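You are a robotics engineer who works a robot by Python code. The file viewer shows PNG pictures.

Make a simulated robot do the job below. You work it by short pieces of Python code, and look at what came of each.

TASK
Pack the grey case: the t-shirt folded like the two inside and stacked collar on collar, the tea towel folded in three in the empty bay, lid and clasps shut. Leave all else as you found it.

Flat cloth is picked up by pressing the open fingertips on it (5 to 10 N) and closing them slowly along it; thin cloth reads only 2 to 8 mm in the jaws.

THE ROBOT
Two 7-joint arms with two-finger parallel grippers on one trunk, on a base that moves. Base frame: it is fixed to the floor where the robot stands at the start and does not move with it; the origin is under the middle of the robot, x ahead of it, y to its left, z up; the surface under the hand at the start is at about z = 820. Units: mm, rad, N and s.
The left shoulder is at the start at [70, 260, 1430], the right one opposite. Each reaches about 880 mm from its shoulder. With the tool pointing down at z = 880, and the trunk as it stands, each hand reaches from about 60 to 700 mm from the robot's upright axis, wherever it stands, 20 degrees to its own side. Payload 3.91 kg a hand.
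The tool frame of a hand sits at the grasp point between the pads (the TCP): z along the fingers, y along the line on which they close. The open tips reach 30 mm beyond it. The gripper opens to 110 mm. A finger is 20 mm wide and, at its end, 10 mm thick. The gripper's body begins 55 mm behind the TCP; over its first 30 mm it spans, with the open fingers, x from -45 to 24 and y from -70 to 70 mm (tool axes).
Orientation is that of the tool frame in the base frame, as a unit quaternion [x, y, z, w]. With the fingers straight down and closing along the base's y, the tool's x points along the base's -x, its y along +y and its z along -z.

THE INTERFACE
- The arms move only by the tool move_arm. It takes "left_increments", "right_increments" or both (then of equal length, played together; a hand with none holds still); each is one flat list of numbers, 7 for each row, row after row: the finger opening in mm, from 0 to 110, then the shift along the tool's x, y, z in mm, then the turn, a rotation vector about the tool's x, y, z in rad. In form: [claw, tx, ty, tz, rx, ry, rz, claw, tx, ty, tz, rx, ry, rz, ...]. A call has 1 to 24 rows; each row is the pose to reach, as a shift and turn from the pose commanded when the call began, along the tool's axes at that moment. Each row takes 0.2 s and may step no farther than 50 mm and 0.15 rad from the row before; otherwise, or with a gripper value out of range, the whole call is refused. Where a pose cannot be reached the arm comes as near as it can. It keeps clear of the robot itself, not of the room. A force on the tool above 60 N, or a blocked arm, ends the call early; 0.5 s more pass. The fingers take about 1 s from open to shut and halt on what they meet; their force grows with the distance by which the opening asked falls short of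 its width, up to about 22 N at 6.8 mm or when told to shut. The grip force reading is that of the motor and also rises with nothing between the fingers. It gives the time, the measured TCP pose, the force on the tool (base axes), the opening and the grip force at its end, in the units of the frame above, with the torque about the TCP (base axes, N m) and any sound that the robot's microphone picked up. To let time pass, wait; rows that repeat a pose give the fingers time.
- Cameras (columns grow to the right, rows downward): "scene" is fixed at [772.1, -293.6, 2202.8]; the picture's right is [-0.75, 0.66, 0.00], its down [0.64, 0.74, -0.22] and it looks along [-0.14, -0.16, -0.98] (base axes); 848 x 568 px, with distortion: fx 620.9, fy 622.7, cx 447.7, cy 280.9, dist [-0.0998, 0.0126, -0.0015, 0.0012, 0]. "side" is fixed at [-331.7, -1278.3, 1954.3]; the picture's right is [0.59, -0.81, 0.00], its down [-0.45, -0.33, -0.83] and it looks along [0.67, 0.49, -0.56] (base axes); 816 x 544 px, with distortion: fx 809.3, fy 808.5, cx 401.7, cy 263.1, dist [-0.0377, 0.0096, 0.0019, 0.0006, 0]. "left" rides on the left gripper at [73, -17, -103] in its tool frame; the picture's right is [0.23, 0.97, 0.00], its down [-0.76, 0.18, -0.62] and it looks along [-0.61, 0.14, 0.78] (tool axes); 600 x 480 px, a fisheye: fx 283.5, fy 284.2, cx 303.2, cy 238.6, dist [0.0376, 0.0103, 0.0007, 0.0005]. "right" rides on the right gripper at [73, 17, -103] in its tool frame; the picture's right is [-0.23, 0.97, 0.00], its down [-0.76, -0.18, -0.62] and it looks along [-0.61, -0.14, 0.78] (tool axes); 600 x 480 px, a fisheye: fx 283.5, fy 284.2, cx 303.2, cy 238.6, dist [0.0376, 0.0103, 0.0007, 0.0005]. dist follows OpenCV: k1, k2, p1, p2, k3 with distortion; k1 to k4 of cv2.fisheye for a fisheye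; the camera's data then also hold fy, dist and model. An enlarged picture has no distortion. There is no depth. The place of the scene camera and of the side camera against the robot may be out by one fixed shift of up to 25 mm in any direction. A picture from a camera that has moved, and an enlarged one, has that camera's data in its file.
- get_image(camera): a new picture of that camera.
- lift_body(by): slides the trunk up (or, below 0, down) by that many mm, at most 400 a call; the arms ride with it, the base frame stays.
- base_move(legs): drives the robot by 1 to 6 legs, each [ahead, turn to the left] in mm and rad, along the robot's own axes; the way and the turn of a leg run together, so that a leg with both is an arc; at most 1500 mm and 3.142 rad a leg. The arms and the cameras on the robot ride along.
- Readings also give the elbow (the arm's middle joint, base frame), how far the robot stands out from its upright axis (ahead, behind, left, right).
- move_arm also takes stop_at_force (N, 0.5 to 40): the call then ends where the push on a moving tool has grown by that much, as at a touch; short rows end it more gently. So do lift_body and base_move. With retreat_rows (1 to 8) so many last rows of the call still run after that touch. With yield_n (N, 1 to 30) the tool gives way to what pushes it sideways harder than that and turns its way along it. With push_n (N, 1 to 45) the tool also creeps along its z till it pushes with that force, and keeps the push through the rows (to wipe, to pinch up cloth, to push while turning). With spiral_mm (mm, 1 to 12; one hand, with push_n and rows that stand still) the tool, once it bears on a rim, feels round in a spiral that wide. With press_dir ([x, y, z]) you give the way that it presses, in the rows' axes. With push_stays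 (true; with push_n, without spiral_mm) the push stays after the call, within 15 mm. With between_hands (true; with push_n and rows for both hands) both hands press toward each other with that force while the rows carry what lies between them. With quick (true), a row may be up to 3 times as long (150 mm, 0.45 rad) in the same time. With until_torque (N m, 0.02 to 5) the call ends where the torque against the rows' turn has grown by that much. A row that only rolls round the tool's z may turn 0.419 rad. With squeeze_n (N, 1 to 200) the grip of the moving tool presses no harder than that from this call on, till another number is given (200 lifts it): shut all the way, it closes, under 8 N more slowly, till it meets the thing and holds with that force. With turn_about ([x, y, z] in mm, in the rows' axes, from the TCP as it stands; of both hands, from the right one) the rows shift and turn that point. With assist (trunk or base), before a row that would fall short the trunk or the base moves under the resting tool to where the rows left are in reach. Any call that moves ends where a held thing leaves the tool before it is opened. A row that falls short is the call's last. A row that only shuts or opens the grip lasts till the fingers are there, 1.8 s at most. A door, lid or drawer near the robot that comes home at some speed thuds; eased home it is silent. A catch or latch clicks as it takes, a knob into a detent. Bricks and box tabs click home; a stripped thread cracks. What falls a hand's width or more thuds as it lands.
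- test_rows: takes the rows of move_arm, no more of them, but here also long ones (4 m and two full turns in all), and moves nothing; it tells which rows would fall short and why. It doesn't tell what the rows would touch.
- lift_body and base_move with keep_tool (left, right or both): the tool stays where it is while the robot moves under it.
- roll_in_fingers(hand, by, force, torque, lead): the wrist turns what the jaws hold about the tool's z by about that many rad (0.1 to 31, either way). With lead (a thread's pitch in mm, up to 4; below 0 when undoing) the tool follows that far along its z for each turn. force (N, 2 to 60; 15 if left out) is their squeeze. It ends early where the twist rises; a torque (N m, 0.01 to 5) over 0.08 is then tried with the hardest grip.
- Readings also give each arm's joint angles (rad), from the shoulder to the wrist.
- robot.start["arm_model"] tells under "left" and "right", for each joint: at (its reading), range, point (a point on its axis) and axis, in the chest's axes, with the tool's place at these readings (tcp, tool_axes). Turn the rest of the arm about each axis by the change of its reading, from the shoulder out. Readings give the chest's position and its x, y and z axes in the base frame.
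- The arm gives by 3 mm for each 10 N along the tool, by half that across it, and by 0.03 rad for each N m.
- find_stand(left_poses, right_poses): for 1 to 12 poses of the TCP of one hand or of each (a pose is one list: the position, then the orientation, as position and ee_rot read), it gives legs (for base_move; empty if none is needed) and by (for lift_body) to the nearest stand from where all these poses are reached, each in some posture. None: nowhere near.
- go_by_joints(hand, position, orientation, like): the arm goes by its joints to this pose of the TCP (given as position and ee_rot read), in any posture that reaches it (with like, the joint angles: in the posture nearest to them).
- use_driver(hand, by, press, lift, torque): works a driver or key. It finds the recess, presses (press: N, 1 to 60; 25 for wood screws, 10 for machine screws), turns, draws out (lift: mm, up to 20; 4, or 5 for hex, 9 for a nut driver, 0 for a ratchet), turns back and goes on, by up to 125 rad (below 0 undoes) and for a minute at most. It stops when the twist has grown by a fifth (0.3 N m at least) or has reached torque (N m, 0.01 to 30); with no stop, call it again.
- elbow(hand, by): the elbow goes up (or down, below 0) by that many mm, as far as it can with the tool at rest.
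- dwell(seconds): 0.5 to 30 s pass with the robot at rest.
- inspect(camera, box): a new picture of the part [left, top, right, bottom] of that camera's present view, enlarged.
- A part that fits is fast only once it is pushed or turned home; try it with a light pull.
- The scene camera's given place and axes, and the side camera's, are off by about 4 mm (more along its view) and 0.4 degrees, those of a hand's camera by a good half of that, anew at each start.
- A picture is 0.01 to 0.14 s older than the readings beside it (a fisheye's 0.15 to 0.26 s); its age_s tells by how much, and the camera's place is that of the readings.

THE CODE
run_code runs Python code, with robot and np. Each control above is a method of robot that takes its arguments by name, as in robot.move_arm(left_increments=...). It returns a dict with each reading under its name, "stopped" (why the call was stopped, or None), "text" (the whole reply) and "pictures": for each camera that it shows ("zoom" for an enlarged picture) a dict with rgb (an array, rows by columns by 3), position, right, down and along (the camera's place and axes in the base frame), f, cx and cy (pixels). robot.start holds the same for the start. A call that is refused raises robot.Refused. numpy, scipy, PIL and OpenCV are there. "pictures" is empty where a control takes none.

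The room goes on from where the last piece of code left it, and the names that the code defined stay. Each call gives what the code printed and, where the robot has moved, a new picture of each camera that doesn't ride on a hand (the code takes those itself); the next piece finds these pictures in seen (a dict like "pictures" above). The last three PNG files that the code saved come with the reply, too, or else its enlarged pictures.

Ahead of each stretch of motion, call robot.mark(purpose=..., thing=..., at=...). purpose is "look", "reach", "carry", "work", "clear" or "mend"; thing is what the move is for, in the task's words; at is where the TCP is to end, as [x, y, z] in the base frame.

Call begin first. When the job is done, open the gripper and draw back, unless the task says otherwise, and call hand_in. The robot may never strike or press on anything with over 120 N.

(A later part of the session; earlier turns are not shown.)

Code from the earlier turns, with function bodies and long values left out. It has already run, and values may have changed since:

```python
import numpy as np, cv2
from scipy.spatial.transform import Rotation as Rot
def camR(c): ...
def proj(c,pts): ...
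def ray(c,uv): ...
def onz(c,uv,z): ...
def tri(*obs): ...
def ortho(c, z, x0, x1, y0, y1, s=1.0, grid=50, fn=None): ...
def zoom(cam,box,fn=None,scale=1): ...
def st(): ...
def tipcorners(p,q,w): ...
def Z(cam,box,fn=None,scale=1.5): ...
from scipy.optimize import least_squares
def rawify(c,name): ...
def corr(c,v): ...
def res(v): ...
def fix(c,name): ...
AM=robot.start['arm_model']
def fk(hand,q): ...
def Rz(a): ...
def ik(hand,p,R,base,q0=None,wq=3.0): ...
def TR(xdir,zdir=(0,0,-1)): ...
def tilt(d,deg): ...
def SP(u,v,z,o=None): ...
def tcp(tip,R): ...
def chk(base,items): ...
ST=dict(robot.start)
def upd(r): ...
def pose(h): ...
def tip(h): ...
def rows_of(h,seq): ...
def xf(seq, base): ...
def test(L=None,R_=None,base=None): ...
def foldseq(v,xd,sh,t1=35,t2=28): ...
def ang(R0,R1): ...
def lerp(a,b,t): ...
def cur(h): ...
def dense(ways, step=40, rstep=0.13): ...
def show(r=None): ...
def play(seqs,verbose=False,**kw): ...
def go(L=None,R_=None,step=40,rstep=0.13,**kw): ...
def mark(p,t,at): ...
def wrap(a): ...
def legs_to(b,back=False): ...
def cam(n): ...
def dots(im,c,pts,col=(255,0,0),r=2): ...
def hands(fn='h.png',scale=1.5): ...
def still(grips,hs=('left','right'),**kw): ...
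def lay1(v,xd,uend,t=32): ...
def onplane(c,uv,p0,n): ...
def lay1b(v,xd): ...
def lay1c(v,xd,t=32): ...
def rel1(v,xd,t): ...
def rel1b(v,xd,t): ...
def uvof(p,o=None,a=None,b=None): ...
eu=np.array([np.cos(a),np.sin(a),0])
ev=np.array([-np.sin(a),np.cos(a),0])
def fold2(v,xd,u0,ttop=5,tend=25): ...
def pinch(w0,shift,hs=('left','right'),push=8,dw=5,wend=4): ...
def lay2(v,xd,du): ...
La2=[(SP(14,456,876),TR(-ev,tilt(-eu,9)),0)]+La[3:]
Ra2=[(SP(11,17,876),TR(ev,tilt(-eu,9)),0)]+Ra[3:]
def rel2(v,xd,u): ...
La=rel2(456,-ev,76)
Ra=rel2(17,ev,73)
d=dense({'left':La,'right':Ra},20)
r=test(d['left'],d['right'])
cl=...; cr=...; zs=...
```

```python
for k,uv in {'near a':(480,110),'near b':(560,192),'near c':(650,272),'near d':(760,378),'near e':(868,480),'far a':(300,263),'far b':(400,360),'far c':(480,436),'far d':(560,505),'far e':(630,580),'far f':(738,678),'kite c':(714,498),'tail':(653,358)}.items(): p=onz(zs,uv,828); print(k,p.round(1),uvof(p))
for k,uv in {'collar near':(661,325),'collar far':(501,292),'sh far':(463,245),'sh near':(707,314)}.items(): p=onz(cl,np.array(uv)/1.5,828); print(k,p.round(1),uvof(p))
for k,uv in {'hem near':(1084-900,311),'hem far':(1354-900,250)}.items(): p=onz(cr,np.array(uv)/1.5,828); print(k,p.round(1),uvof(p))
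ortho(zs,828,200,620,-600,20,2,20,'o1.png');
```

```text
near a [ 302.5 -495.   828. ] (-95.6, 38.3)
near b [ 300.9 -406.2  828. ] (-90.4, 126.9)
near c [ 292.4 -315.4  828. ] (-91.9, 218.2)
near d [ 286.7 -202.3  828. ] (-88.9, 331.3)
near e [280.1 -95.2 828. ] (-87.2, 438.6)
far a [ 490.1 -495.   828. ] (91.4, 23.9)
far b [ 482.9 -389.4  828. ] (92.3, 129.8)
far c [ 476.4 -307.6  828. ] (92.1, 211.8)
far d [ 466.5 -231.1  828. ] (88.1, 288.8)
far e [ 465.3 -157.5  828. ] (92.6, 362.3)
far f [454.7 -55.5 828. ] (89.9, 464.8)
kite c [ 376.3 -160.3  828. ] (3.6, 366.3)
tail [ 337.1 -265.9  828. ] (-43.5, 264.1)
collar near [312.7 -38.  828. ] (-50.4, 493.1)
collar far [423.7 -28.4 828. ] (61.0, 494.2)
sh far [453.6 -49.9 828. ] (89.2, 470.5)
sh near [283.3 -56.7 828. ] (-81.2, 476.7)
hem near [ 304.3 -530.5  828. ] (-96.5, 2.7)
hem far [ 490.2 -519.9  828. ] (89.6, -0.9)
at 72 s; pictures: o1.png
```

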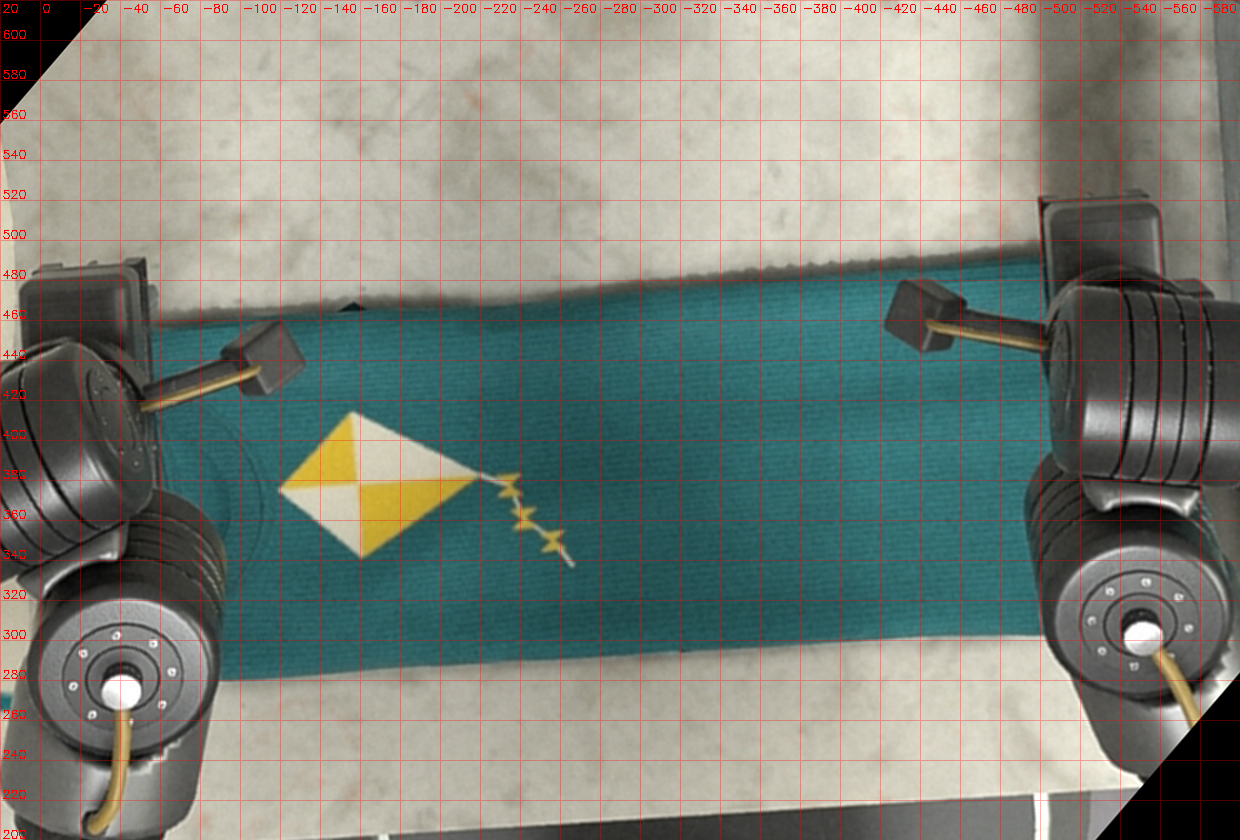

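```python
VM=240; UH=76
pa=np.radians(4.5); px=np.array([np.cos(pa),np.sin(pa),0]); py=np.array([-np.sin(pa),np.cos(pa),0])
PO=np.array([347,-745,0.])   # middle of the pile's near edge
def pair(mid,yaw,t,g,half=UH,spl=0):
    # yaw: direction in which the fingers lean (collar side); left hand is on its left
    f=np.array([np.cos(yaw),np.sin(yaw),0]); l=np.array([-f[1],f[0],0]); mid=np.array(mid,float)
    zl=tilt(f,t)-l*np.tan(np.radians(spl)); zr=tilt(f,t)+l*np.tan(np.radians(spl))
    return (mid+half*l,TR(l,zl),g),(mid-half*l,TR(-l,zr),g)
YV=np.arctan2(ev[1],ev[0])
def PP(s,z,t=0): p=PO+s*px+t*py; p[2]=z; return p
def rf(base,x,y,z): return Rz(base[2])@np.array([x,y,0.])+[base[0],base[1],z]
def split(ps): return [p[0] for p in ps],[p[1] for p in ps]
def pickseq(base):
    return split([pair(SP(0,VM,905),YV,0,60),pair(SP(0,VM,826),YV,0,60),pair(SP(0,VM+20,900),YV,5,0),pair(SP(5,VM+50,990),YV-0.15,18,0),pair(SP(15,VM+60,1070),YV-0.4,28,0),pair(rf(base,550,0,1165),base[2]+0.2,38,0)])
def preturn(base):
    # intermediate poses so that the right hand turns by way of 'camera toward me'
    h=base[2]
    L=[(rf(base,460,170,915),TR(Rz(h)@[-0.5,-1,0]),50),(rf(base,460,130,915),TR(Rz(h)@[-1,-0.2,0]),55)]
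    R=[(rf(base,520,-190,915),TR(Rz(h)@[-1,0.3,0]),50),(rf(base,540,-140,915),TR(Rz(h)@[-0.5,-1,0]),55)]
    return L,R
for base in [(-20,-620,0.7),(20,-650,0.8),(-20,-560,0.6),(40,-700,0.9)]:
    L,R_=pickseq(base); a,b=preturn(base); print(base); test(a+L,b+R_,base)
```

```text
(-20, -620, 0.7)
left hand would fall short: row 3, 4 (row 3: the arm would meet the robot's body; short by 39.0 mm and 0.367 rad; another posture of the arm reaches the last pose; with assist the robot looks for a place from which the rows are in reach)
right hand would fall short: row 2, 3, 4, 5, 6, 7, 8 (row 2: the arm would meet the robot's body; short by 27.0 mm and 0.698 rad; another posture of the arm reaches the last pose; with assist the robot looks for a place from which the rows are in reach)
(20, -650, 0.8)
left hand would fall short: row 3, 4 (row 3: the arm would meet the robot's body; short by 46.0 mm and 0.489 rad; another posture of the arm reaches the last pose; with assist the robot looks for a place from which the rows are in reach)
right hand would fall short: row 2, 3, 4, 5, 6, 7, 8 (row 2: the arm would meet the robot's body; short by 27.0 mm and 0.698 rad; another posture of the arm reaches the last pose; with assist the robot looks for a place from which the rows are in reach)
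(-20, -560, 0.6)
left hand would fall short: row 3 (row 3: the arm would meet the robot's body; short by 29.0 mm and 0.192 rad; another posture of the arm reaches the last pose; with assist the robot looks for a place from which the rows are in reach)
right hand would fall short: row 2, 3, 4, 5, 6, 7, 8 (row 2: the arm would meet the robot's body; short by 27.0 mm and 0.698 rad; another posture of the arm reaches the last pose; with assist the robot looks for a place from which the rows are in reach)
(40, -700, 0.9)
left hand would fall short: row 3, 4 (row 3: the arm would meet the robot's body; short by 50.0 mm and 0.559 rad; another posture of the arm reaches the last pose; with assist the robot looks for a place from which the rows are in reach)
right hand would fall short: row 2, 3, 4, 5, 6, 7, 8 (row 2: the arm would meet the robot's body; short by 27.0 mm and 0.698 rad; another posture of the arm reaches the last pose; with assist the robot looks for a place from which the rows are in reach)
at 72 s; pictures: scene, side
```

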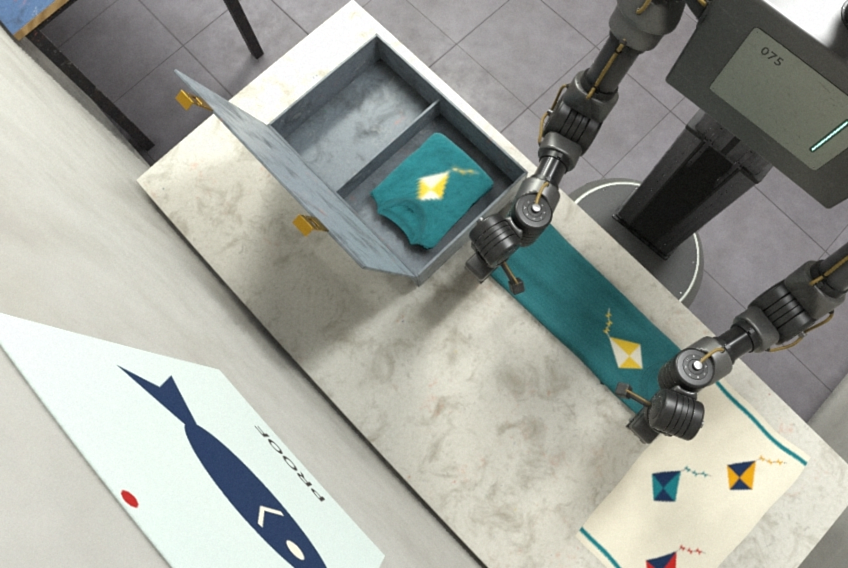

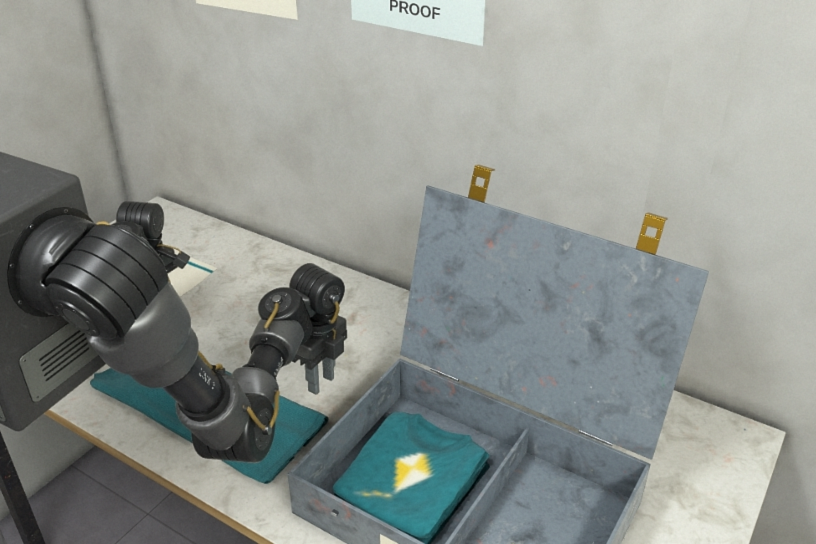

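```python
def preturn(base):
    h=base[2]; f=Rz(h)@[1,0,0]
    L=[(rf(base,500,190,905),TR(Rz(h)@[-0.5,-1,0],tilt(f,20)),50),(rf(base,500,150,905),TR(Rz(h)@[-1,0,0],tilt(f,22)),55)]
    R=[(rf(base,560,-190,905),TR(Rz(h)@[-1,0.3,0],tilt(f,22)),50),(rf(base,570,-150,905),TR(Rz(h)@[-0.5,-1,0],tilt(f,22)),55)]
    return L,R
def pickseq(base,t0=15):
    return split([pair(SP(0,VM,880),YV,t0,60),pair(SP(0,VM,826),YV,0,60),pair(SP(0,VM+25,900),YV-0.05,15,0),pair(SP(10,VM+55,990),YV-0.25,28,0),pair(SP(20,VM+60,1070),YV-0.5,35,0),pair(rf(base,560,0,1165),base[2]+0.1,42,0)])
for base in [(-20,-620,0.7),(20,-650,0.8),(-20,-560,0.6),(40,-700,0.9),(-40,-650,0.6)]:
    L,R_=pickseq(base); a,b=preturn(base); print(base); test(a+L,b+R_,base)
```

```text
(-20, -620, 0.7)
right hand would fall short: row 3, 4, 5, 6, 7, 8 (row 3: the arm would meet the robot's body; short by 22.0 mm and 1.082 rad; another posture of the arm reaches the last pose; with assist the robot looks for a place from which the rows are in reach)
(20, -650, 0.8)
right hand would fall short: row 3, 4, 5, 6, 7, 8 (row 3: the arm would meet the robot's body; short by 22.0 mm and 1.222 rad; another posture of the arm reaches the last pose; with assist the robot looks for a place from which the rows are in reach)
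(-20, -560, 0.6)
right hand would fall short: row 3, 4, 5, 6, 7, 8 (row 3: the arm would meet the robot's body; short by 28.0 mm and 1.257 rad; another posture of the arm reaches the last pose; with assist the robot looks for a place from which the rows are in reach)
(40, -700, 0.9)
right hand would fall short: row 3, 4, 5, 6, 7, 8 (row 3: the arm would meet the robot's body; short by 19.0 mm and 1.169 rad; another posture of the arm reaches the last pose; with assist the robot looks for a place from which the rows are in reach)
(-40, -650, 0.6)
right hand would fall short: row 3, 4, 5, 6, 7, 8 (row 3: the arm would meet the robot's body; short by 41.0 mm and 1.134 rad; another posture of the arm reaches the last pose; with assist the robot looks for a place from which the rows are in reach)
at 72 s; pictures: scene, side
```

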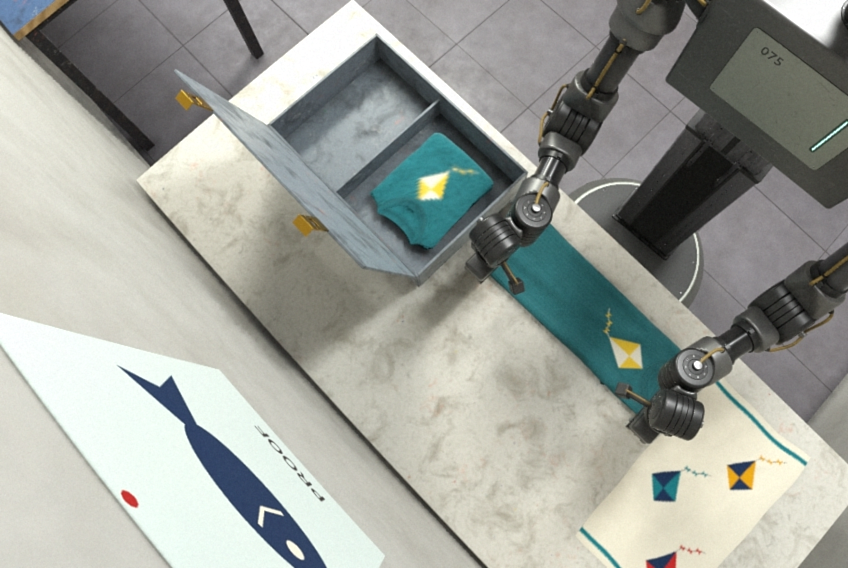

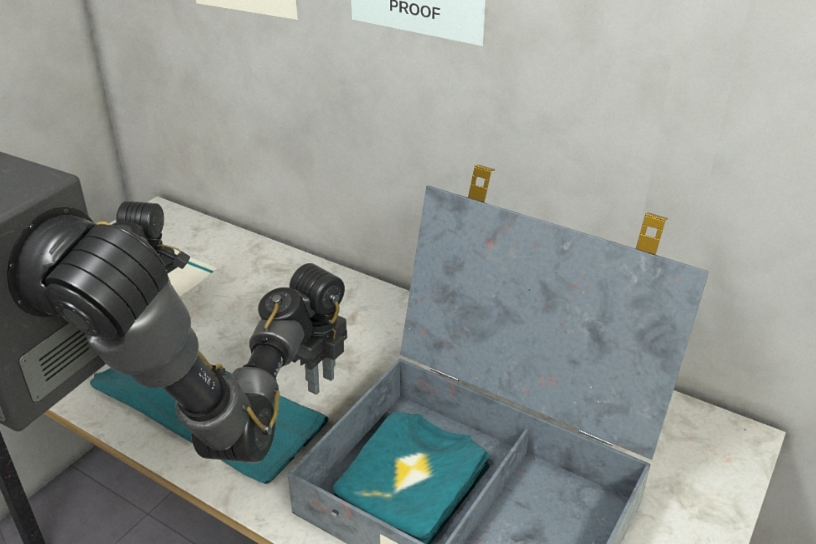

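```python
def preturn(base):
    h=base[2]; f=Rz(h)@[1,0,0]
    L=[(rf(base,500,200,905),TR(Rz(h)@[-0.5,-1,0],tilt(f,20)),50),(rf(base,500,190,905),TR(Rz(h)@[-1,0,0],tilt(f,22)),55),(rf(base,500,170,905),TR(-eu,tilt(f,22)),60)]
    R=[(rf(base,560,-220,905),TR(Rz(h)@[-1,0.3,0],tilt(f,25)),50),(rf(base,580,-200,905),TR(Rz(h)@[-0.5,-1,0],tilt(f,25)),55),(rf(base,590,-170,905),TR(eu,tilt(f,22)),60)]
    return L,R
for base in [(-20,-620,0.7),(40,-700,0.9)]:
    L,R_=pickseq(base); a,b=preturn(base); print(base); test(a+L,b+R_,base); test(None,b+R_,base)
    q=ST['right_joint angles']
    for t,R,g in b+R_:
        q,e,pts=ik('right',tcp(t,R),R,base+(1430,),q); print(round(e,1),q.round(2))
```

```text
(-20, -620, 0.7)
right hand would fall short: row 3, 4, 5, 6, 7, 8, 9 (row 3: the arm would meet the robot's body; short by 2.0 mm and 0.332 rad; another posture of the arm reaches the last pose; with assist the robot looks for a place from which the rows are in reach)
right hand would fall short: row 3, 4, 5, 6, 7, 8, 9 (row 3: the arm would meet the robot's body; short by 2.0 mm and 0.332 rad; another posture of the arm reaches the last pose; with assist the robot looks for a place from which the rows are in reach)
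0.0 [ 0.18  0.09 -0.17  1.64 -0.21 -1.37  0.71]
0.0 [ 0.39  0.27 -0.43  1.51 -0.81 -1.26  0.09]
0.0 [ 0.67  0.34 -0.83  1.36 -1.07 -1.07 -0.67]
0.0 [ 0.76  0.07 -0.77  0.93 -1.1  -0.86 -0.79]
0.0 [ 0.8  -0.18 -0.5   0.4  -0.58 -1.12 -1.51]
0.0 [ 0.59 -0.12 -0.25  1.01 -0.84 -1.31 -1.34]
0.0 [ 0.52 -0.15 -0.12  1.36 -1.06 -1.38 -1.02]
0.0 [ 0.39 -0.19 -0.38  1.75  0.27 -1.57 -1.88]
0.1 [ 0.54  0.09 -0.66  2.09  0.02 -1.84 -1.  ]
(40, -700, 0.9)
right hand would fall short: row 3, 4, 5, 6, 7, 8, 9 (row 3: the arm would meet the robot's body; short by 3.0 mm and 0.541 rad; another posture of the arm reaches the last pose; with assist the robot looks for a place from which the rows are in reach)
right hand would fall short: row 3, 4, 5, 6, 7, 8, 9 (row 3: the arm would meet the robot's body; short by 3.0 mm and 0.541 rad; another posture of the arm reaches the last pose; with assist the robot looks for a place from which the rows are in reach)
0.0 [ 0.18  0.09 -0.17  1.64 -0.21 -1.37  0.71]
0.0 [ 0.39  0.27 -0.43  1.51 -0.81 -1.26  0.09]
0.0 [ 0.64  0.32 -0.77  1.37 -1.07 -1.1  -0.53]
0.0 [ 0.72  0.1  -0.73  1.   -1.08 -0.93 -0.64]
0.0 [ 0.85 -0.15 -0.57  0.33 -0.68 -1.04 -1.21]
0.0 [ 0.63 -0.04 -0.38  1.01 -0.95 -1.23 -0.96]
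0.0 [ 0.52 -0.07 -0.23  1.41 -0.98 -1.37 -0.81]
0.0 [ 0.47 -0.14 -0.2   1.71 -0.91 -1.59 -0.68]
0.1 [ 0.51  0.05 -0.59  2.09 -0.1  -1.84 -0.96]
at 72 s; pictures: scene, side
```

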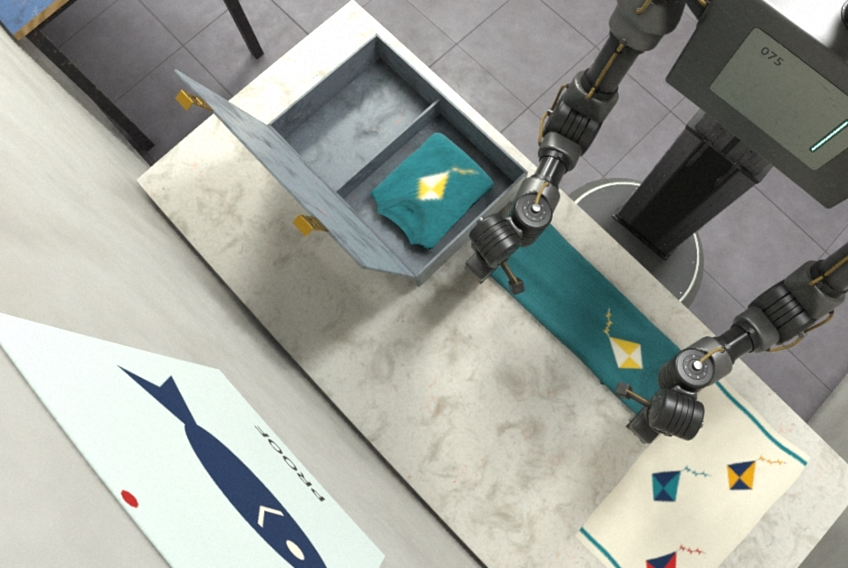

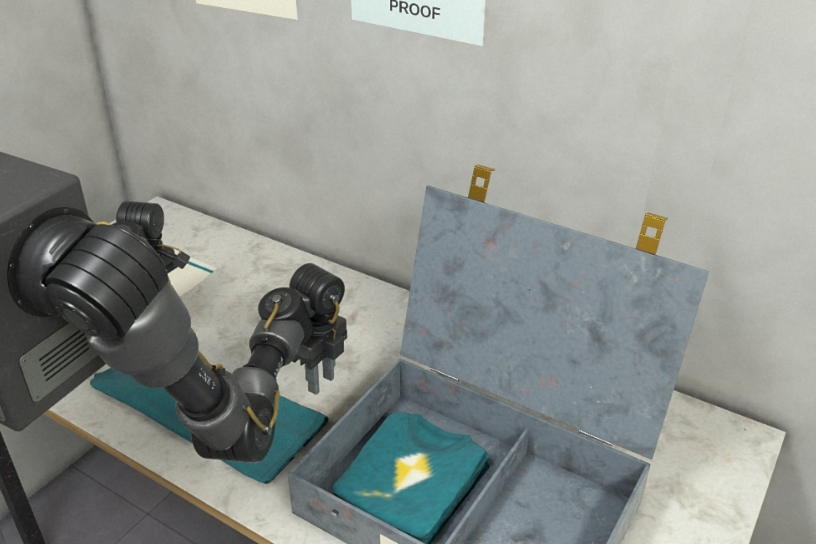

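```python
def pair(mid,yaw,t,g,half=UH,spl=0):
    f=np.array([np.cos(yaw),np.sin(yaw),0]); l=np.array([-f[1],f[0],0]); mid=np.array(mid,float)
    zl=tilt(f,t)-l*np.tan(np.radians(spl)); zr=tilt(f,t)+l*np.tan(np.radians(spl))
    return (mid+half*l,TR(l,zl),g),(mid-half*l,TR(l,zr),g)
def preturn(base):
    h=base[2]; f=Rz(h)@[1,0,0]
    L=[(rf(base,500,200,905),TR(Rz(h)@[-0.5,-1,0],tilt(f,20)),50),(rf(base,500,170,905),TR(-eu,tilt(f,22)),60)]
    R=[(rf(base,540,-200,905),TR(Rz(h)@[-0.3,1,0],tilt(f,10)),55),(rf(base,570,-170,905),TR(-eu,tilt(f,15)),60)]
    return L,R
def pickseq(base,t0=15,spl=0):
    return split([pair(SP(0,VM,880),YV,t0,60,spl=spl),pair(SP(0,VM,826),YV,0,60,spl=spl),pair(SP(0,VM+25,900),YV-0.05,15,0,spl=spl),pair(SP(10,VM+55,990),YV-0.25,28,0,spl=spl),pair(SP(20,VM+60,1070),YV-0.5,35,0,spl=spl),pair(rf(base,560,0,1165),base[2]+0.1,42,0,spl=spl)])
for base in [(-20,-620,0.7),(20,-680,0.85)]:
  for spl in (0,4):
    L,R_=pickseq(base,spl=spl); a,b=preturn(base); print(base,spl); test(a+L,b+R_,base)
```

```text
(-20, -620, 0.7) 0
right hand would fall short: row 7, 8 (row 7: the arm would meet the robot's body; short by 10.0 mm and 0.035 rad; another posture of the arm reaches the last pose; with assist the robot looks for a place from which the rows are in reach)
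(-20, -620, 0.7) 4
right hand would fall short: row 7, 8 (row 7: joint 5, 7 at its end (1 is at the shoulder); short by 22.0 mm and 0.07 rad; another posture of the arm reaches the last pose; with assist the robot looks for a place from which the rows are in reach)
(20, -680, 0.85) 0
every row is in reach
(20, -680, 0.85) 4
right hand would fall short: row 7, 8 (row 7: the arm would meet the robot's body; short by 10.0 mm and 0.035 rad; another posture of the arm reaches the last pose; with assist the robot looks for a place from which the rows are in reach)
at 72 s; pictures: scene, side
```

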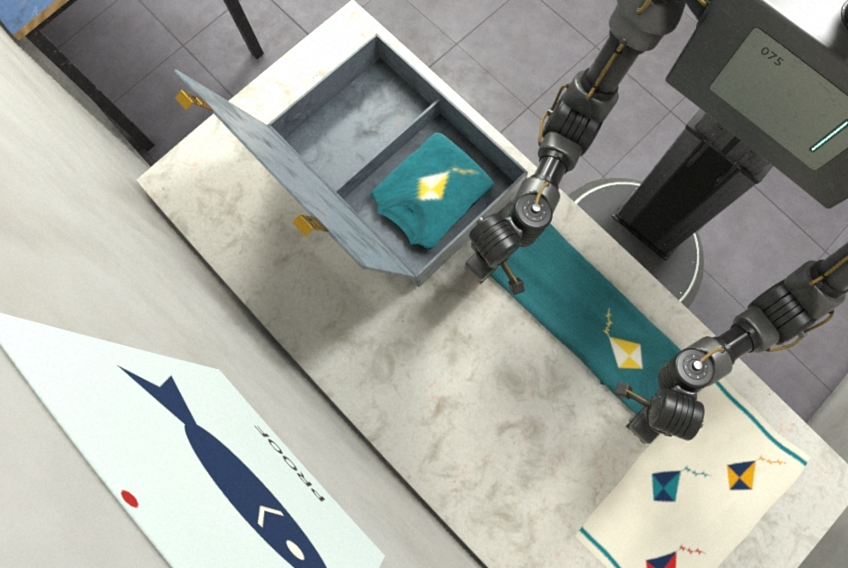

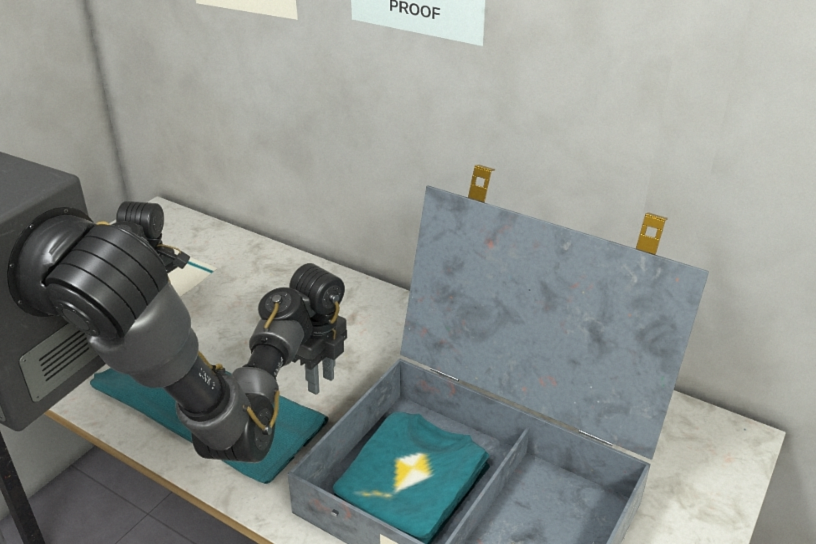

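```python
SPL=6
def pair(mid,yaw,t,g,half=UH,spl=None):
    spl=SPL if spl is None else spl
    f=np.array([np.cos(yaw),np.sin(yaw),0]); l=np.array([-f[1],f[0],0]); mid=np.array(mid,float)
    zl=tilt(f,t)-l*np.tan(np.radians(spl)); zr=tilt(f,t)+l*np.tan(np.radians(spl))
    def RR(s,z):
        z=z/np.linalg.norm(z); y=np.cross(tilt(f,t),s*l); y-=z*(y@z); y/=np.linalg.norm(y); return np.stack([np.cross(y,z),y,z],1)
    return (mid+half*l,RR(1,zl),g),(mid-half*l,RR(-1,zr),g)
B2=(10,-660,0.8)
def ikd(hand,p,R,base,q5=0.,q0=None):
    # posture with a chosen joint 5
    bx,by,bh,cz=base; rg=np.array(AM[hand]['range']); pc=Rz(-bh)@(np.array(p)-[bx,by,cz]); Rc=Rz(-bh)@R
    def f(q):
        a,b,_=fk(hand,q); return np.r_[a-pc,200*Rot.from_matrix(b@Rc.T).as_rotvec(),20*(q[4]-q5)]
    s=least_squares(f,np.clip(q0,rg[:,0]+1e-3,rg[:,1]-1e-3),bounds=(rg[:,0],rg[:,1]))
    return s.x,np.linalg.norm(s.fun[:6]),(fk(hand,s.x)[2]@Rz(bh).T+[bx,by,cz])
seq=[pair(SP(0,VM,890),YV,15,60),pair(SP(0,VM,826),YV,0,60),pair(SP(0,VM+25,900),YV-0.05,15,0),pair(SP(10,VM+55,990),YV-0.25,28,0),pair(SP(20,VM+60,1070),YV-0.5,35,0),pair(rf(B2,560,0,1165),B2[2]+0.1,42,0)]
for i,h in enumerate(('left','right')):
    q=np.array([0.4,-0.1,-0.3,1.3,0,-1.5,-0.3 if i==0 else -2.2])
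    for s in seq:
        t,R,g=s[i]; q,e,pts=ikd(h,tcp(t,R),R,B2+(1430,),0,q); print(h,round(e,1),q.round(2),'elb',pts[3].round(),'j5',pts[4].round(),'j6',pts[5].round())
Lp,Rp=xf([seq[0][0]],B2)[0],xf([seq[0][1]],B2)[0]
base=tuple(ST['robot x, y, heading'])+(1430,)
qg,e,pts=ikd('right',tcp(Rp[0],Rp[1]),Rp[1],base,0,np.array([0.4,-0.1,-0.3,1.3,0,-1.5,-2.2])); print(qg.round(2),e)
q0=np.array(ST['right_joint angles'])
for s in np.linspace(0,1,9):
    q=q0+(qg-q0)*s; a,b,_=fk('right',q); print(round(s,2),(Rz(base[2])@(a+30*b[:,2])+[base[0],base[1],1430]).round(),q[4:].round(2))
```

```text
left 0.0 [ 0.33  0.04 -0.86  1.56 -0.   -1.67  0.11] elb [ -22. -334. 1078.] j5 [ 212. -345. 1088.] j6 [ 288. -351. 1101.]
left 0.0 [ 0.21 -0.13 -0.44  1.34 -0.   -1.49 -0.26] elb [  -9. -397. 1071.] j5 [ 211. -320. 1044.] j6 [ 284. -294. 1045.]
left 0.0 [ 0.32  0.05 -0.78  1.58  0.   -1.67 -0.03] elb [ -26. -330. 1078.] j5 [ 207. -321. 1096.] j6 [ 283. -321. 1111.]
left 0.0 [ 0.48  0.17 -0.92  1.78 -0.   -1.79 -0.13] elb [ -24. -265. 1104.] j5 [ 202. -300. 1157.] j6 [ 273. -315. 1183.]
left 0.0 [ 0.53  0.19 -0.84  1.94 -0.   -1.81 -0.43] elb [ -20. -246. 1115.] j5 [ 191. -282. 1210.] j6 [ 256. -299. 1249.]
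left 0.0 [ 0.56  0.13 -0.74  2.13  0.   -1.89 -0.75] elb [   6. -252. 1122.] j5 [ 181. -293. 1272.] j6 [ 232. -312. 1328.]
right 0.0 [ 0.45 -0.28  0.01  1.16 -0.   -1.5  -2.33] elb [ 300. -585. 1116.] j5 [ 438. -396. 1098.] j6 [ 485. -335. 1101.]
right 0.0 [ 0.72 -0.25 -0.15  0.49 -0.   -1.29 -2.14] elb [ 358. -533. 1175.] j5 [ 448. -345. 1070.] j6 [ 481. -279. 1045.]
right 0.0 [ 0.49 -0.29 -0.02  1.11 -0.   -1.48 -2.24] elb [ 306. -573. 1126.] j5 [ 436. -379. 1107.] j6 [ 481. -316. 1111.]
right 0.0 [ 0.41 -0.36  0.02  1.47 -0.   -1.52 -2.13] elb [ 268. -579. 1116.] j5 [ 418. -403. 1160.] j6 [ 468. -349. 1183.]
right 0.0 [ 0.36 -0.27 -0.17  1.76  0.   -1.58 -1.75] elb [ 279. -604. 1101.] j5 [ 398. -432. 1206.] j6 [ 436. -380. 1249.]
right 0.0 [ 0.43 -0.03 -0.46  2.11 -0.   -1.79 -1.21] elb [ 354. -642. 1098.] j5 [ 381. -481. 1266.] j6 [ 387. -435. 1328.]
[ 0.45 -0.28  0.01  1.16 -0.   -1.5  -2.33] 3.5158363816329185e-13
0.0 [ 499. -499.  906.] [ 0.5  -1.88  1.4 ]
0.12 [ 511. -485.  902.] [ 0.44 -1.83  0.93]
0.25 [ 521. -468.  899.] [ 0.38 -1.79  0.46]
0.38 [ 531. -450.  896.] [ 0.32 -1.74 -0.  ]
0.5 [ 539. -429.  893.] [ 0.25 -1.69 -0.47]
0.62 [ 546. -406.  890.] [ 0.19 -1.64 -0.93]
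0.75 [ 552. -380.  889.] [ 0.13 -1.59 -1.4 ]
0.88 [ 556. -352.  889.] [ 0.06 -1.55 -1.86]
1.0 [ 558. -322.  890.] [ 0.   -1.5  -2.33]
at 72 s; pictures: none, as the robot has not moved
```

```python
mark('reach','t-shirt',tcp(seq[1][1][0],seq[1][1][1]))
r=upd(robot.go_by_joints(hand='right',position=list(map(float,tcp(Rp[0],Rp[1]))),orientation=list(map(float,Rot.from_matrix(Rp[1]).as_quat())),like=list(map(float,qg)))); show()
b0=tuple(ST['robot x, y, heading']); f=Rz(b0[2])@[1,0,0]
Lw=[(rf(b0,490,160,898),TR(Rz(b0[2])@[-0.8,-1,0],tilt(f,16)),50),Lp]
d=dense({'left':Lw},35); r=test(d['left'])
if 'every' in r['text']:
    play(d); show()
```

```text
Traceback (most recent call last):
  File "code55", line 3, in <module>
    r=upd(robot.go_by_joints(hand='right',position=list(map(float,tcp(Rp[0],Rp[1]))),orientation=list(map(float,Rot.from_matrix(Rp[1]).as_quat())),like=list(map(float,qg)))); show()
          ~~~~~~~~~~~~~~~~~~^^^^^^^^^^^^^^^^^^^^^^^^^^^^^^^^^^^^^^^^^^^^^^^^^^^^^^^^^^^^^^^^^^^^^^^^^^^^^^^^^^^^^^^^^^^^^^^^^^^^^^^^^^^^^^^^^^^^^^^^^^^^^^^^^^^^^^^^^^^^^^^^
Refused: it found no way there; nothing moved
at 72 s; pictures: scene, side
```

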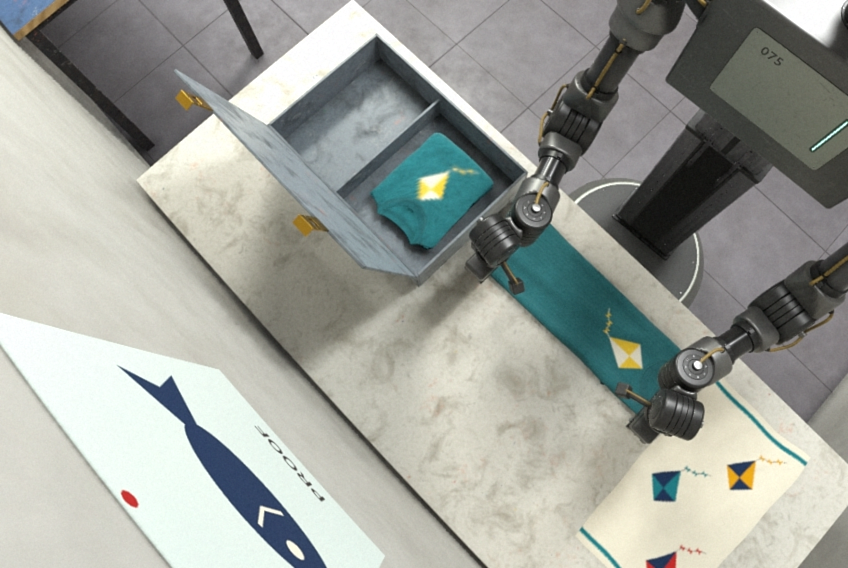

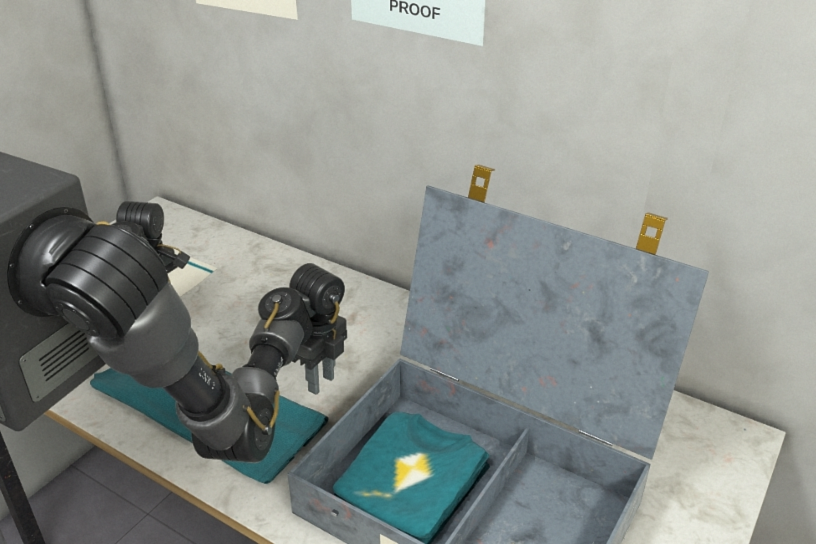

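```python
b0=tuple(ST['robot x, y, heading']); f=Rz(b0[2])@[1,0,0]
Lw=[(rf(b0,495,190,898),TR(Rz(b0[2])@[-0.8,-1,0],tilt(f,18)),60)]
Rw=[(rf(b0,560,-190,898),TR(Rz(b0[2])@[-0.8,0.7,0],tilt(f,20)),60)]
d=dense({'left':Lw,'right':Rw},35); r=test(d['left'],d['right'])
if 'every' in r['text']:
    play(d); show()
    try:
        r=upd(robot.go_by_joints(hand='right',position=list(map(float,tcp(Rp[0],Rp[1]))),orientation=list(map(float,Rot.from_matrix(Rp[1]).as_quat())),like=list(map(float,qg)))); show()
        d=dense({'left':[Lp]},35); r=test(d['left'])
    except robot.Refused as e: print(e)
```

```text
every row is in reach
left: tip [436.2 -88.2 898.2] z [ 0.3   0.04 -0.95] F [-0.1  0.  -0.2] w 60.2 gf 0.1 q [ 0.12  0.06 -0.39  1.75  0.5  -1.54  0.81] elb [72.1, -55.0, 1057.0]
right: tip [ 551.7 -456.6  897.7] z [ 0.34  0.05 -0.94] F [-0.2 -0.6  0.2] w 59.7 gf 0.1 q [ 0.23  0.01 -0.25  1.56  0.15 -1.44  0.85] elb [186.0, -572.0, 1068.0]
base [-29.0, -342.5, 0.133] chest z 1429.6 t 74.7 stopped None
it found no way there; nothing moved
at 75 s; pictures: scene, side
```

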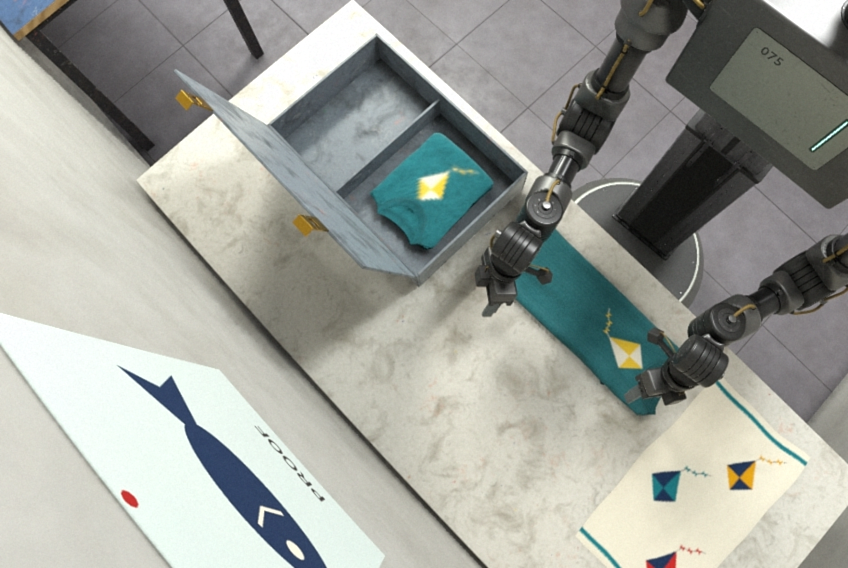

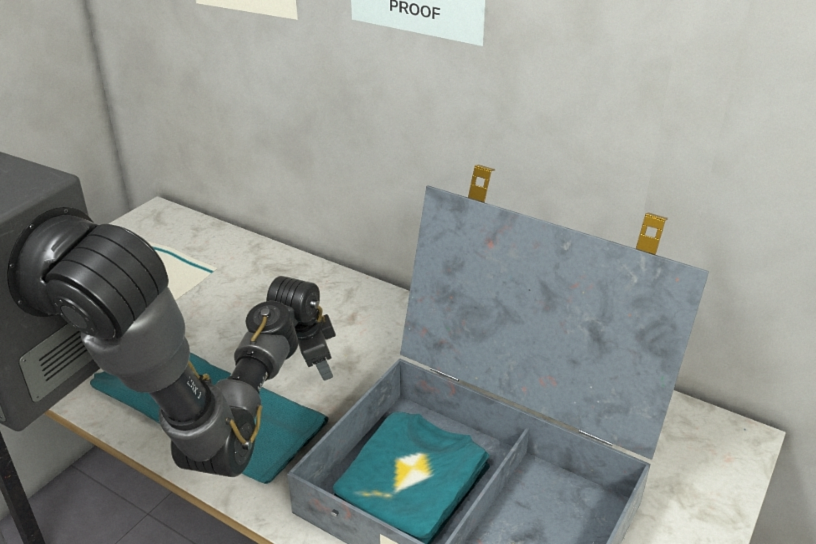

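```python
print({k:v for k,v in ST.items() if 'allow' in k})
t0,R0,_=cur('right')
def roll(R,a): return R@Rot.from_rotvec([0,0,a]).as_matrix()
for a in (-2,-3,-3.6):
    s=[(t0,roll(R0,a*k/6),60) for k in range(1,7)]; print(a); test(None,s)
print('to target')
for a in (-2.4,-3.0):
    s=[(t0,roll(R0,a*k/6),60) for k in range(1,7)]+[Rp]; print(a, ang(s[-2][1],Rp[1])); test(None,s)
```

```text
{"left joints allow a turn about the tool's z of": [5.411, -3.142], "right joints allow a turn about the tool's z of": [1.571, -6.283]}
-2
every row is in reach
-3
every row is in reach
-3.6
every row is in reach
to target
-2.4 0.8152608064646534
every row is in reach
-3.0 0.38797637673652363
every row is in reach
at 75 s; pictures: scene, side
```

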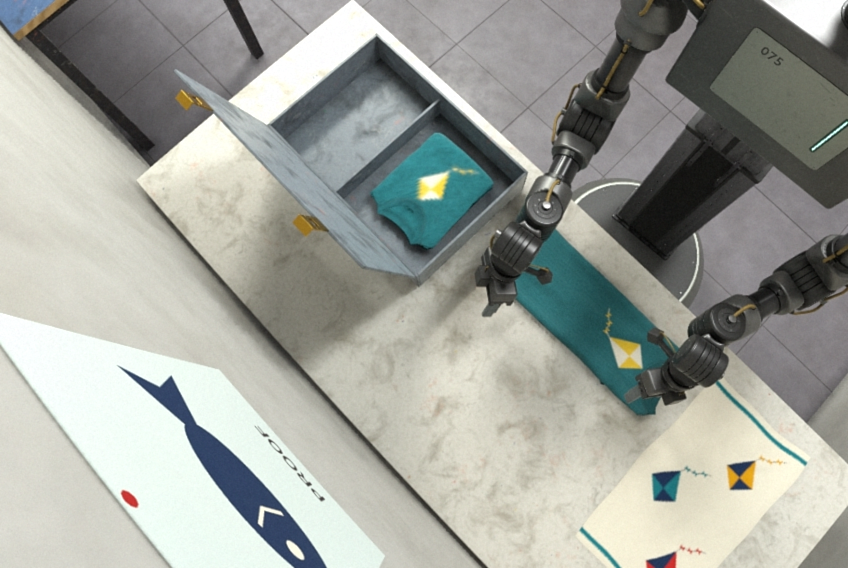

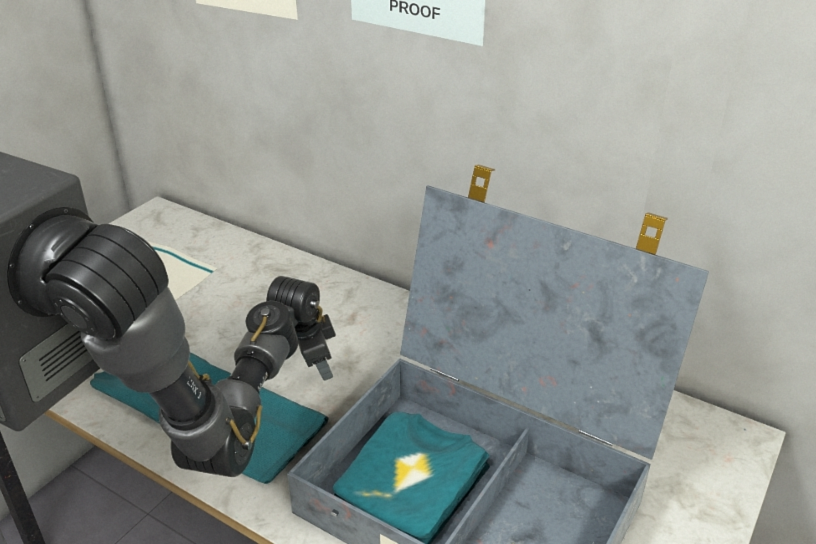

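```python
tl,Rl,_=cur('left')
rollR=[(t0,roll(R0,-2.8*k/7),60) for k in range(1,8)]
rollL=[(tl,roll(Rl,-1.1*k/7),60) for k in range(1,8)]
print(ang(rollL[-1][1],Lp[1]),ang(rollR[-1][1],Rp[1]))
Ls,Rs=split(seq)
r=test(rollL+xf(Ls,B2),rollR+xf(Rs,B2))
```

```text
2.776846823531368 0.4927519959202412
right hand would fall short: row 9, 10 (row 9: the arm would meet the robot's body; short by 13.0 mm and 1.292 rad; another posture of the arm reaches the last pose; with assist the robot looks for a place from which the rows are in reach)
at 75 s; pictures: scene, side
```

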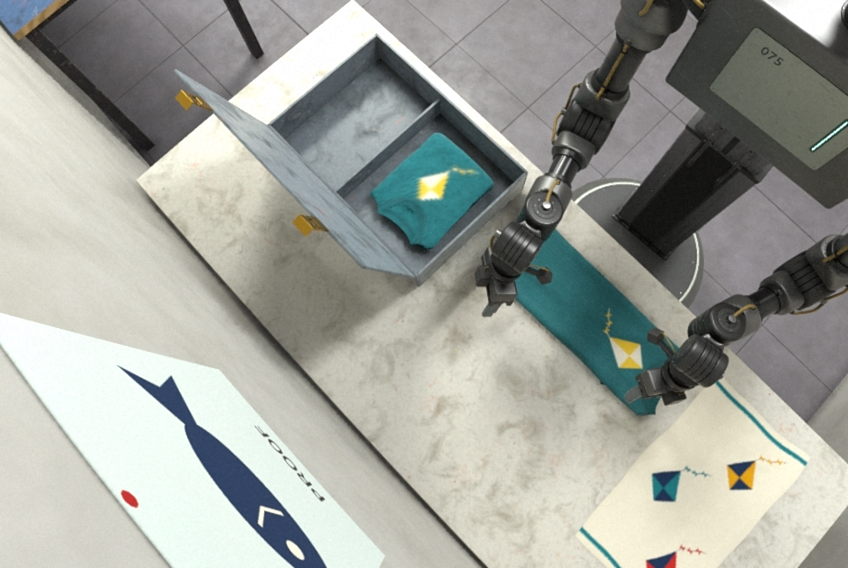

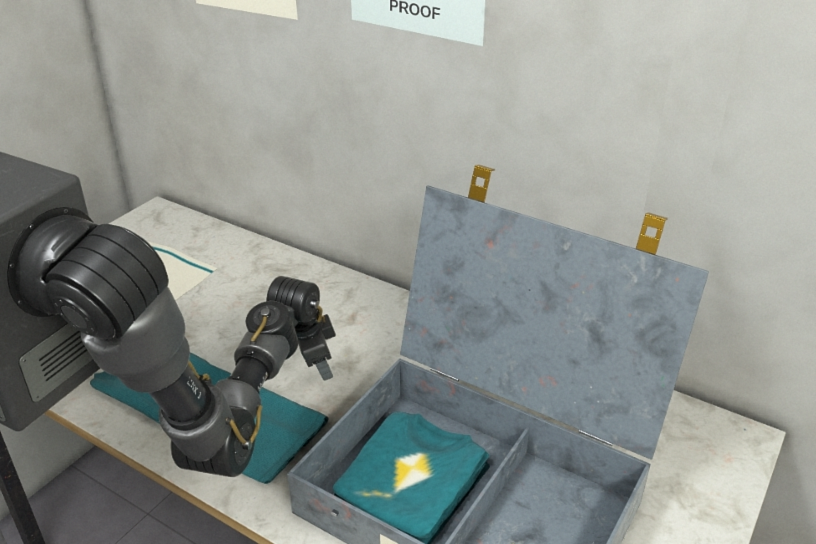

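```python
def rows_of(h,seq):
    p0,R0=pose(h); out=[]; prev=np.zeros(3)
    for tp,R,g in seq:
        rv=Rot.from_matrix(R0.T@R).as_rotvec(); n=np.linalg.norm(rv)
        if n>1e-6:
            alt=rv*(1-2*np.pi/n)
            if np.linalg.norm(alt-prev)<np.linalg.norm(rv-prev): rv=alt
        prev=rv
        out+=[float(g)]+list(map(float,R0.T@(tcp(tp,R)-p0)))+list(map(float,rv))
    return out
rollR=[(t0,roll(R0,-2.85*k/7),60) for k in range(1,8)]
rollL=[(tl,roll(Rl,1.5*k/7),60) for k in range(1,8)]
print(ang(rollL[-1][1],Lp[1]),ang(rollR[-1][1],Rp[1]))
r=test(rollL+xf(Ls,B2),rollR+xf(Rs,B2))
if 'every' in r['text']:
    play({'left':rollL,'right':rollR}); show()
    go([Lp],[Rp],step=35); show()
```

```text
0.22360152463885813 0.4607804569683045
every row is in reach
left: tip [437.  -88.7 897.8] z [ 0.31  0.04 -0.95] F [-0.1 -0.1  0.1] w 60.2 gf 0.1 q [ 0.1   0.06 -0.23  1.76 -0.19 -1.53 -0.15] elb [67.0, -52.0, 1056.0]
right: tip [ 550.8 -456.4  897.3] z [ 0.33  0.05 -0.94] F [0.3 0.  0.2] w 59.7 gf 0.1 q [ 0.45  0.24 -0.43  1.44 -1.11 -1.27 -0.6 ] elb [266.0, -647.0, 1108.0]
base [-29.0, -342.5, 0.133] chest z 1429.6 t 76.5 stopped None
left: tip [ 431.1 -237.   890.5] z [ 0.23  0.15 -0.96] F [-0.5 -0.6 -0.2] w 60.2 gf 0.0 q [ 0.32  0.03 -0.81  1.55 -0.11 -1.67  0.17] elb [144.0, -71.0, 1077.0]
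right: tip [ 558.8 -322.2  889.9] z [ 0.06  0.28 -0.96] F [-0.1 -0.9  0.1] w 59.7 gf 0.0 q [ 0.72  0.02 -0.47  0.87 -1.16 -0.98 -0.9 ] elb [339.0, -552.0, 1164.0]
base [-29.0, -342.4, 0.133] chest z 1429.6 t 78.7 stopped None
at 79 s; pictures: scene, side
```

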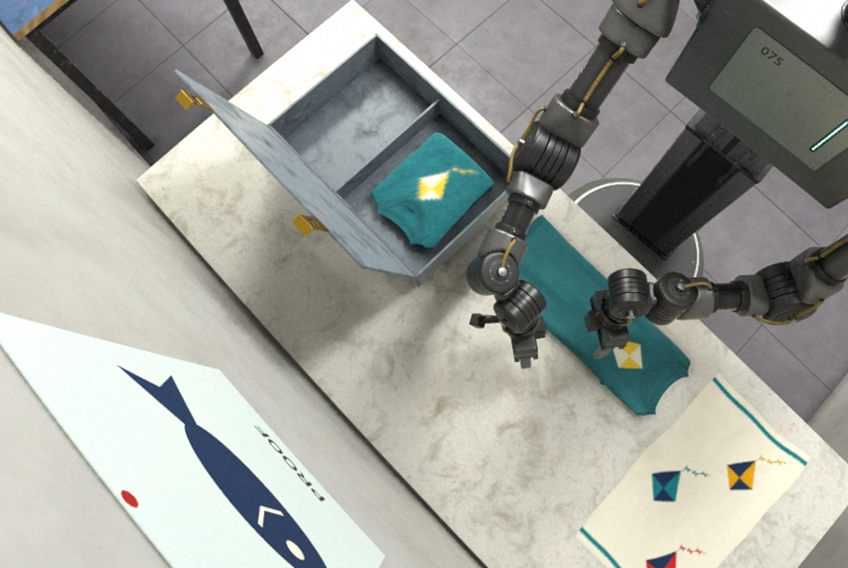

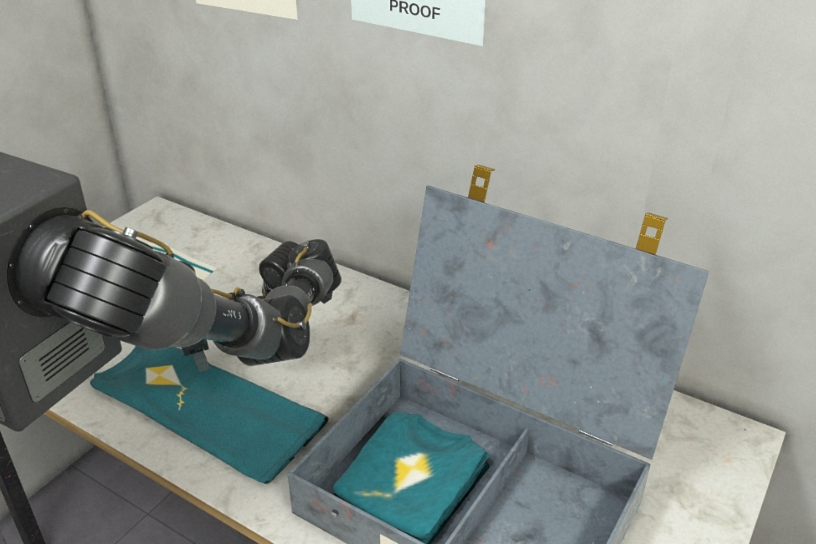

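```python
lg=legs_to(B2,back=True); print(lg)
r=upd(robot.base_move(legs=lg)); show()
cl,cr=hands(); zs=Z('scene',[460,190,740,470],'z2.png',1.5)
```

```text
[[0, 1.5599806138432788], [-319.98556217429564, 0], [0, -0.892980613843279]]
left: tip [ 303.4 -287.7  889.9] z [ 0.09  0.26 -0.96] F [-0.2 -0.3  0.1] w 60.2 gf 0.0 q [ 0.32  0.03 -0.81  1.55 -0.11 -1.67  0.16] elb [-25.0, -339.0, 1077.0]
right: tip [ 456.4 -274.7  889.4] z [-0.13  0.26 -0.96] F [ 0.  -0.3 -0.4] w 59.7 gf 0.1 q [ 0.72  0.02 -0.47  0.86 -1.16 -0.98 -0.9 ] elb [429.0, -592.0, 1165.0]
base [5.8, -662.7, 0.805] chest z 1429.6 t 87.2 stopped None
at 87 s; pictures: scene, side, h.png, z2.png
```

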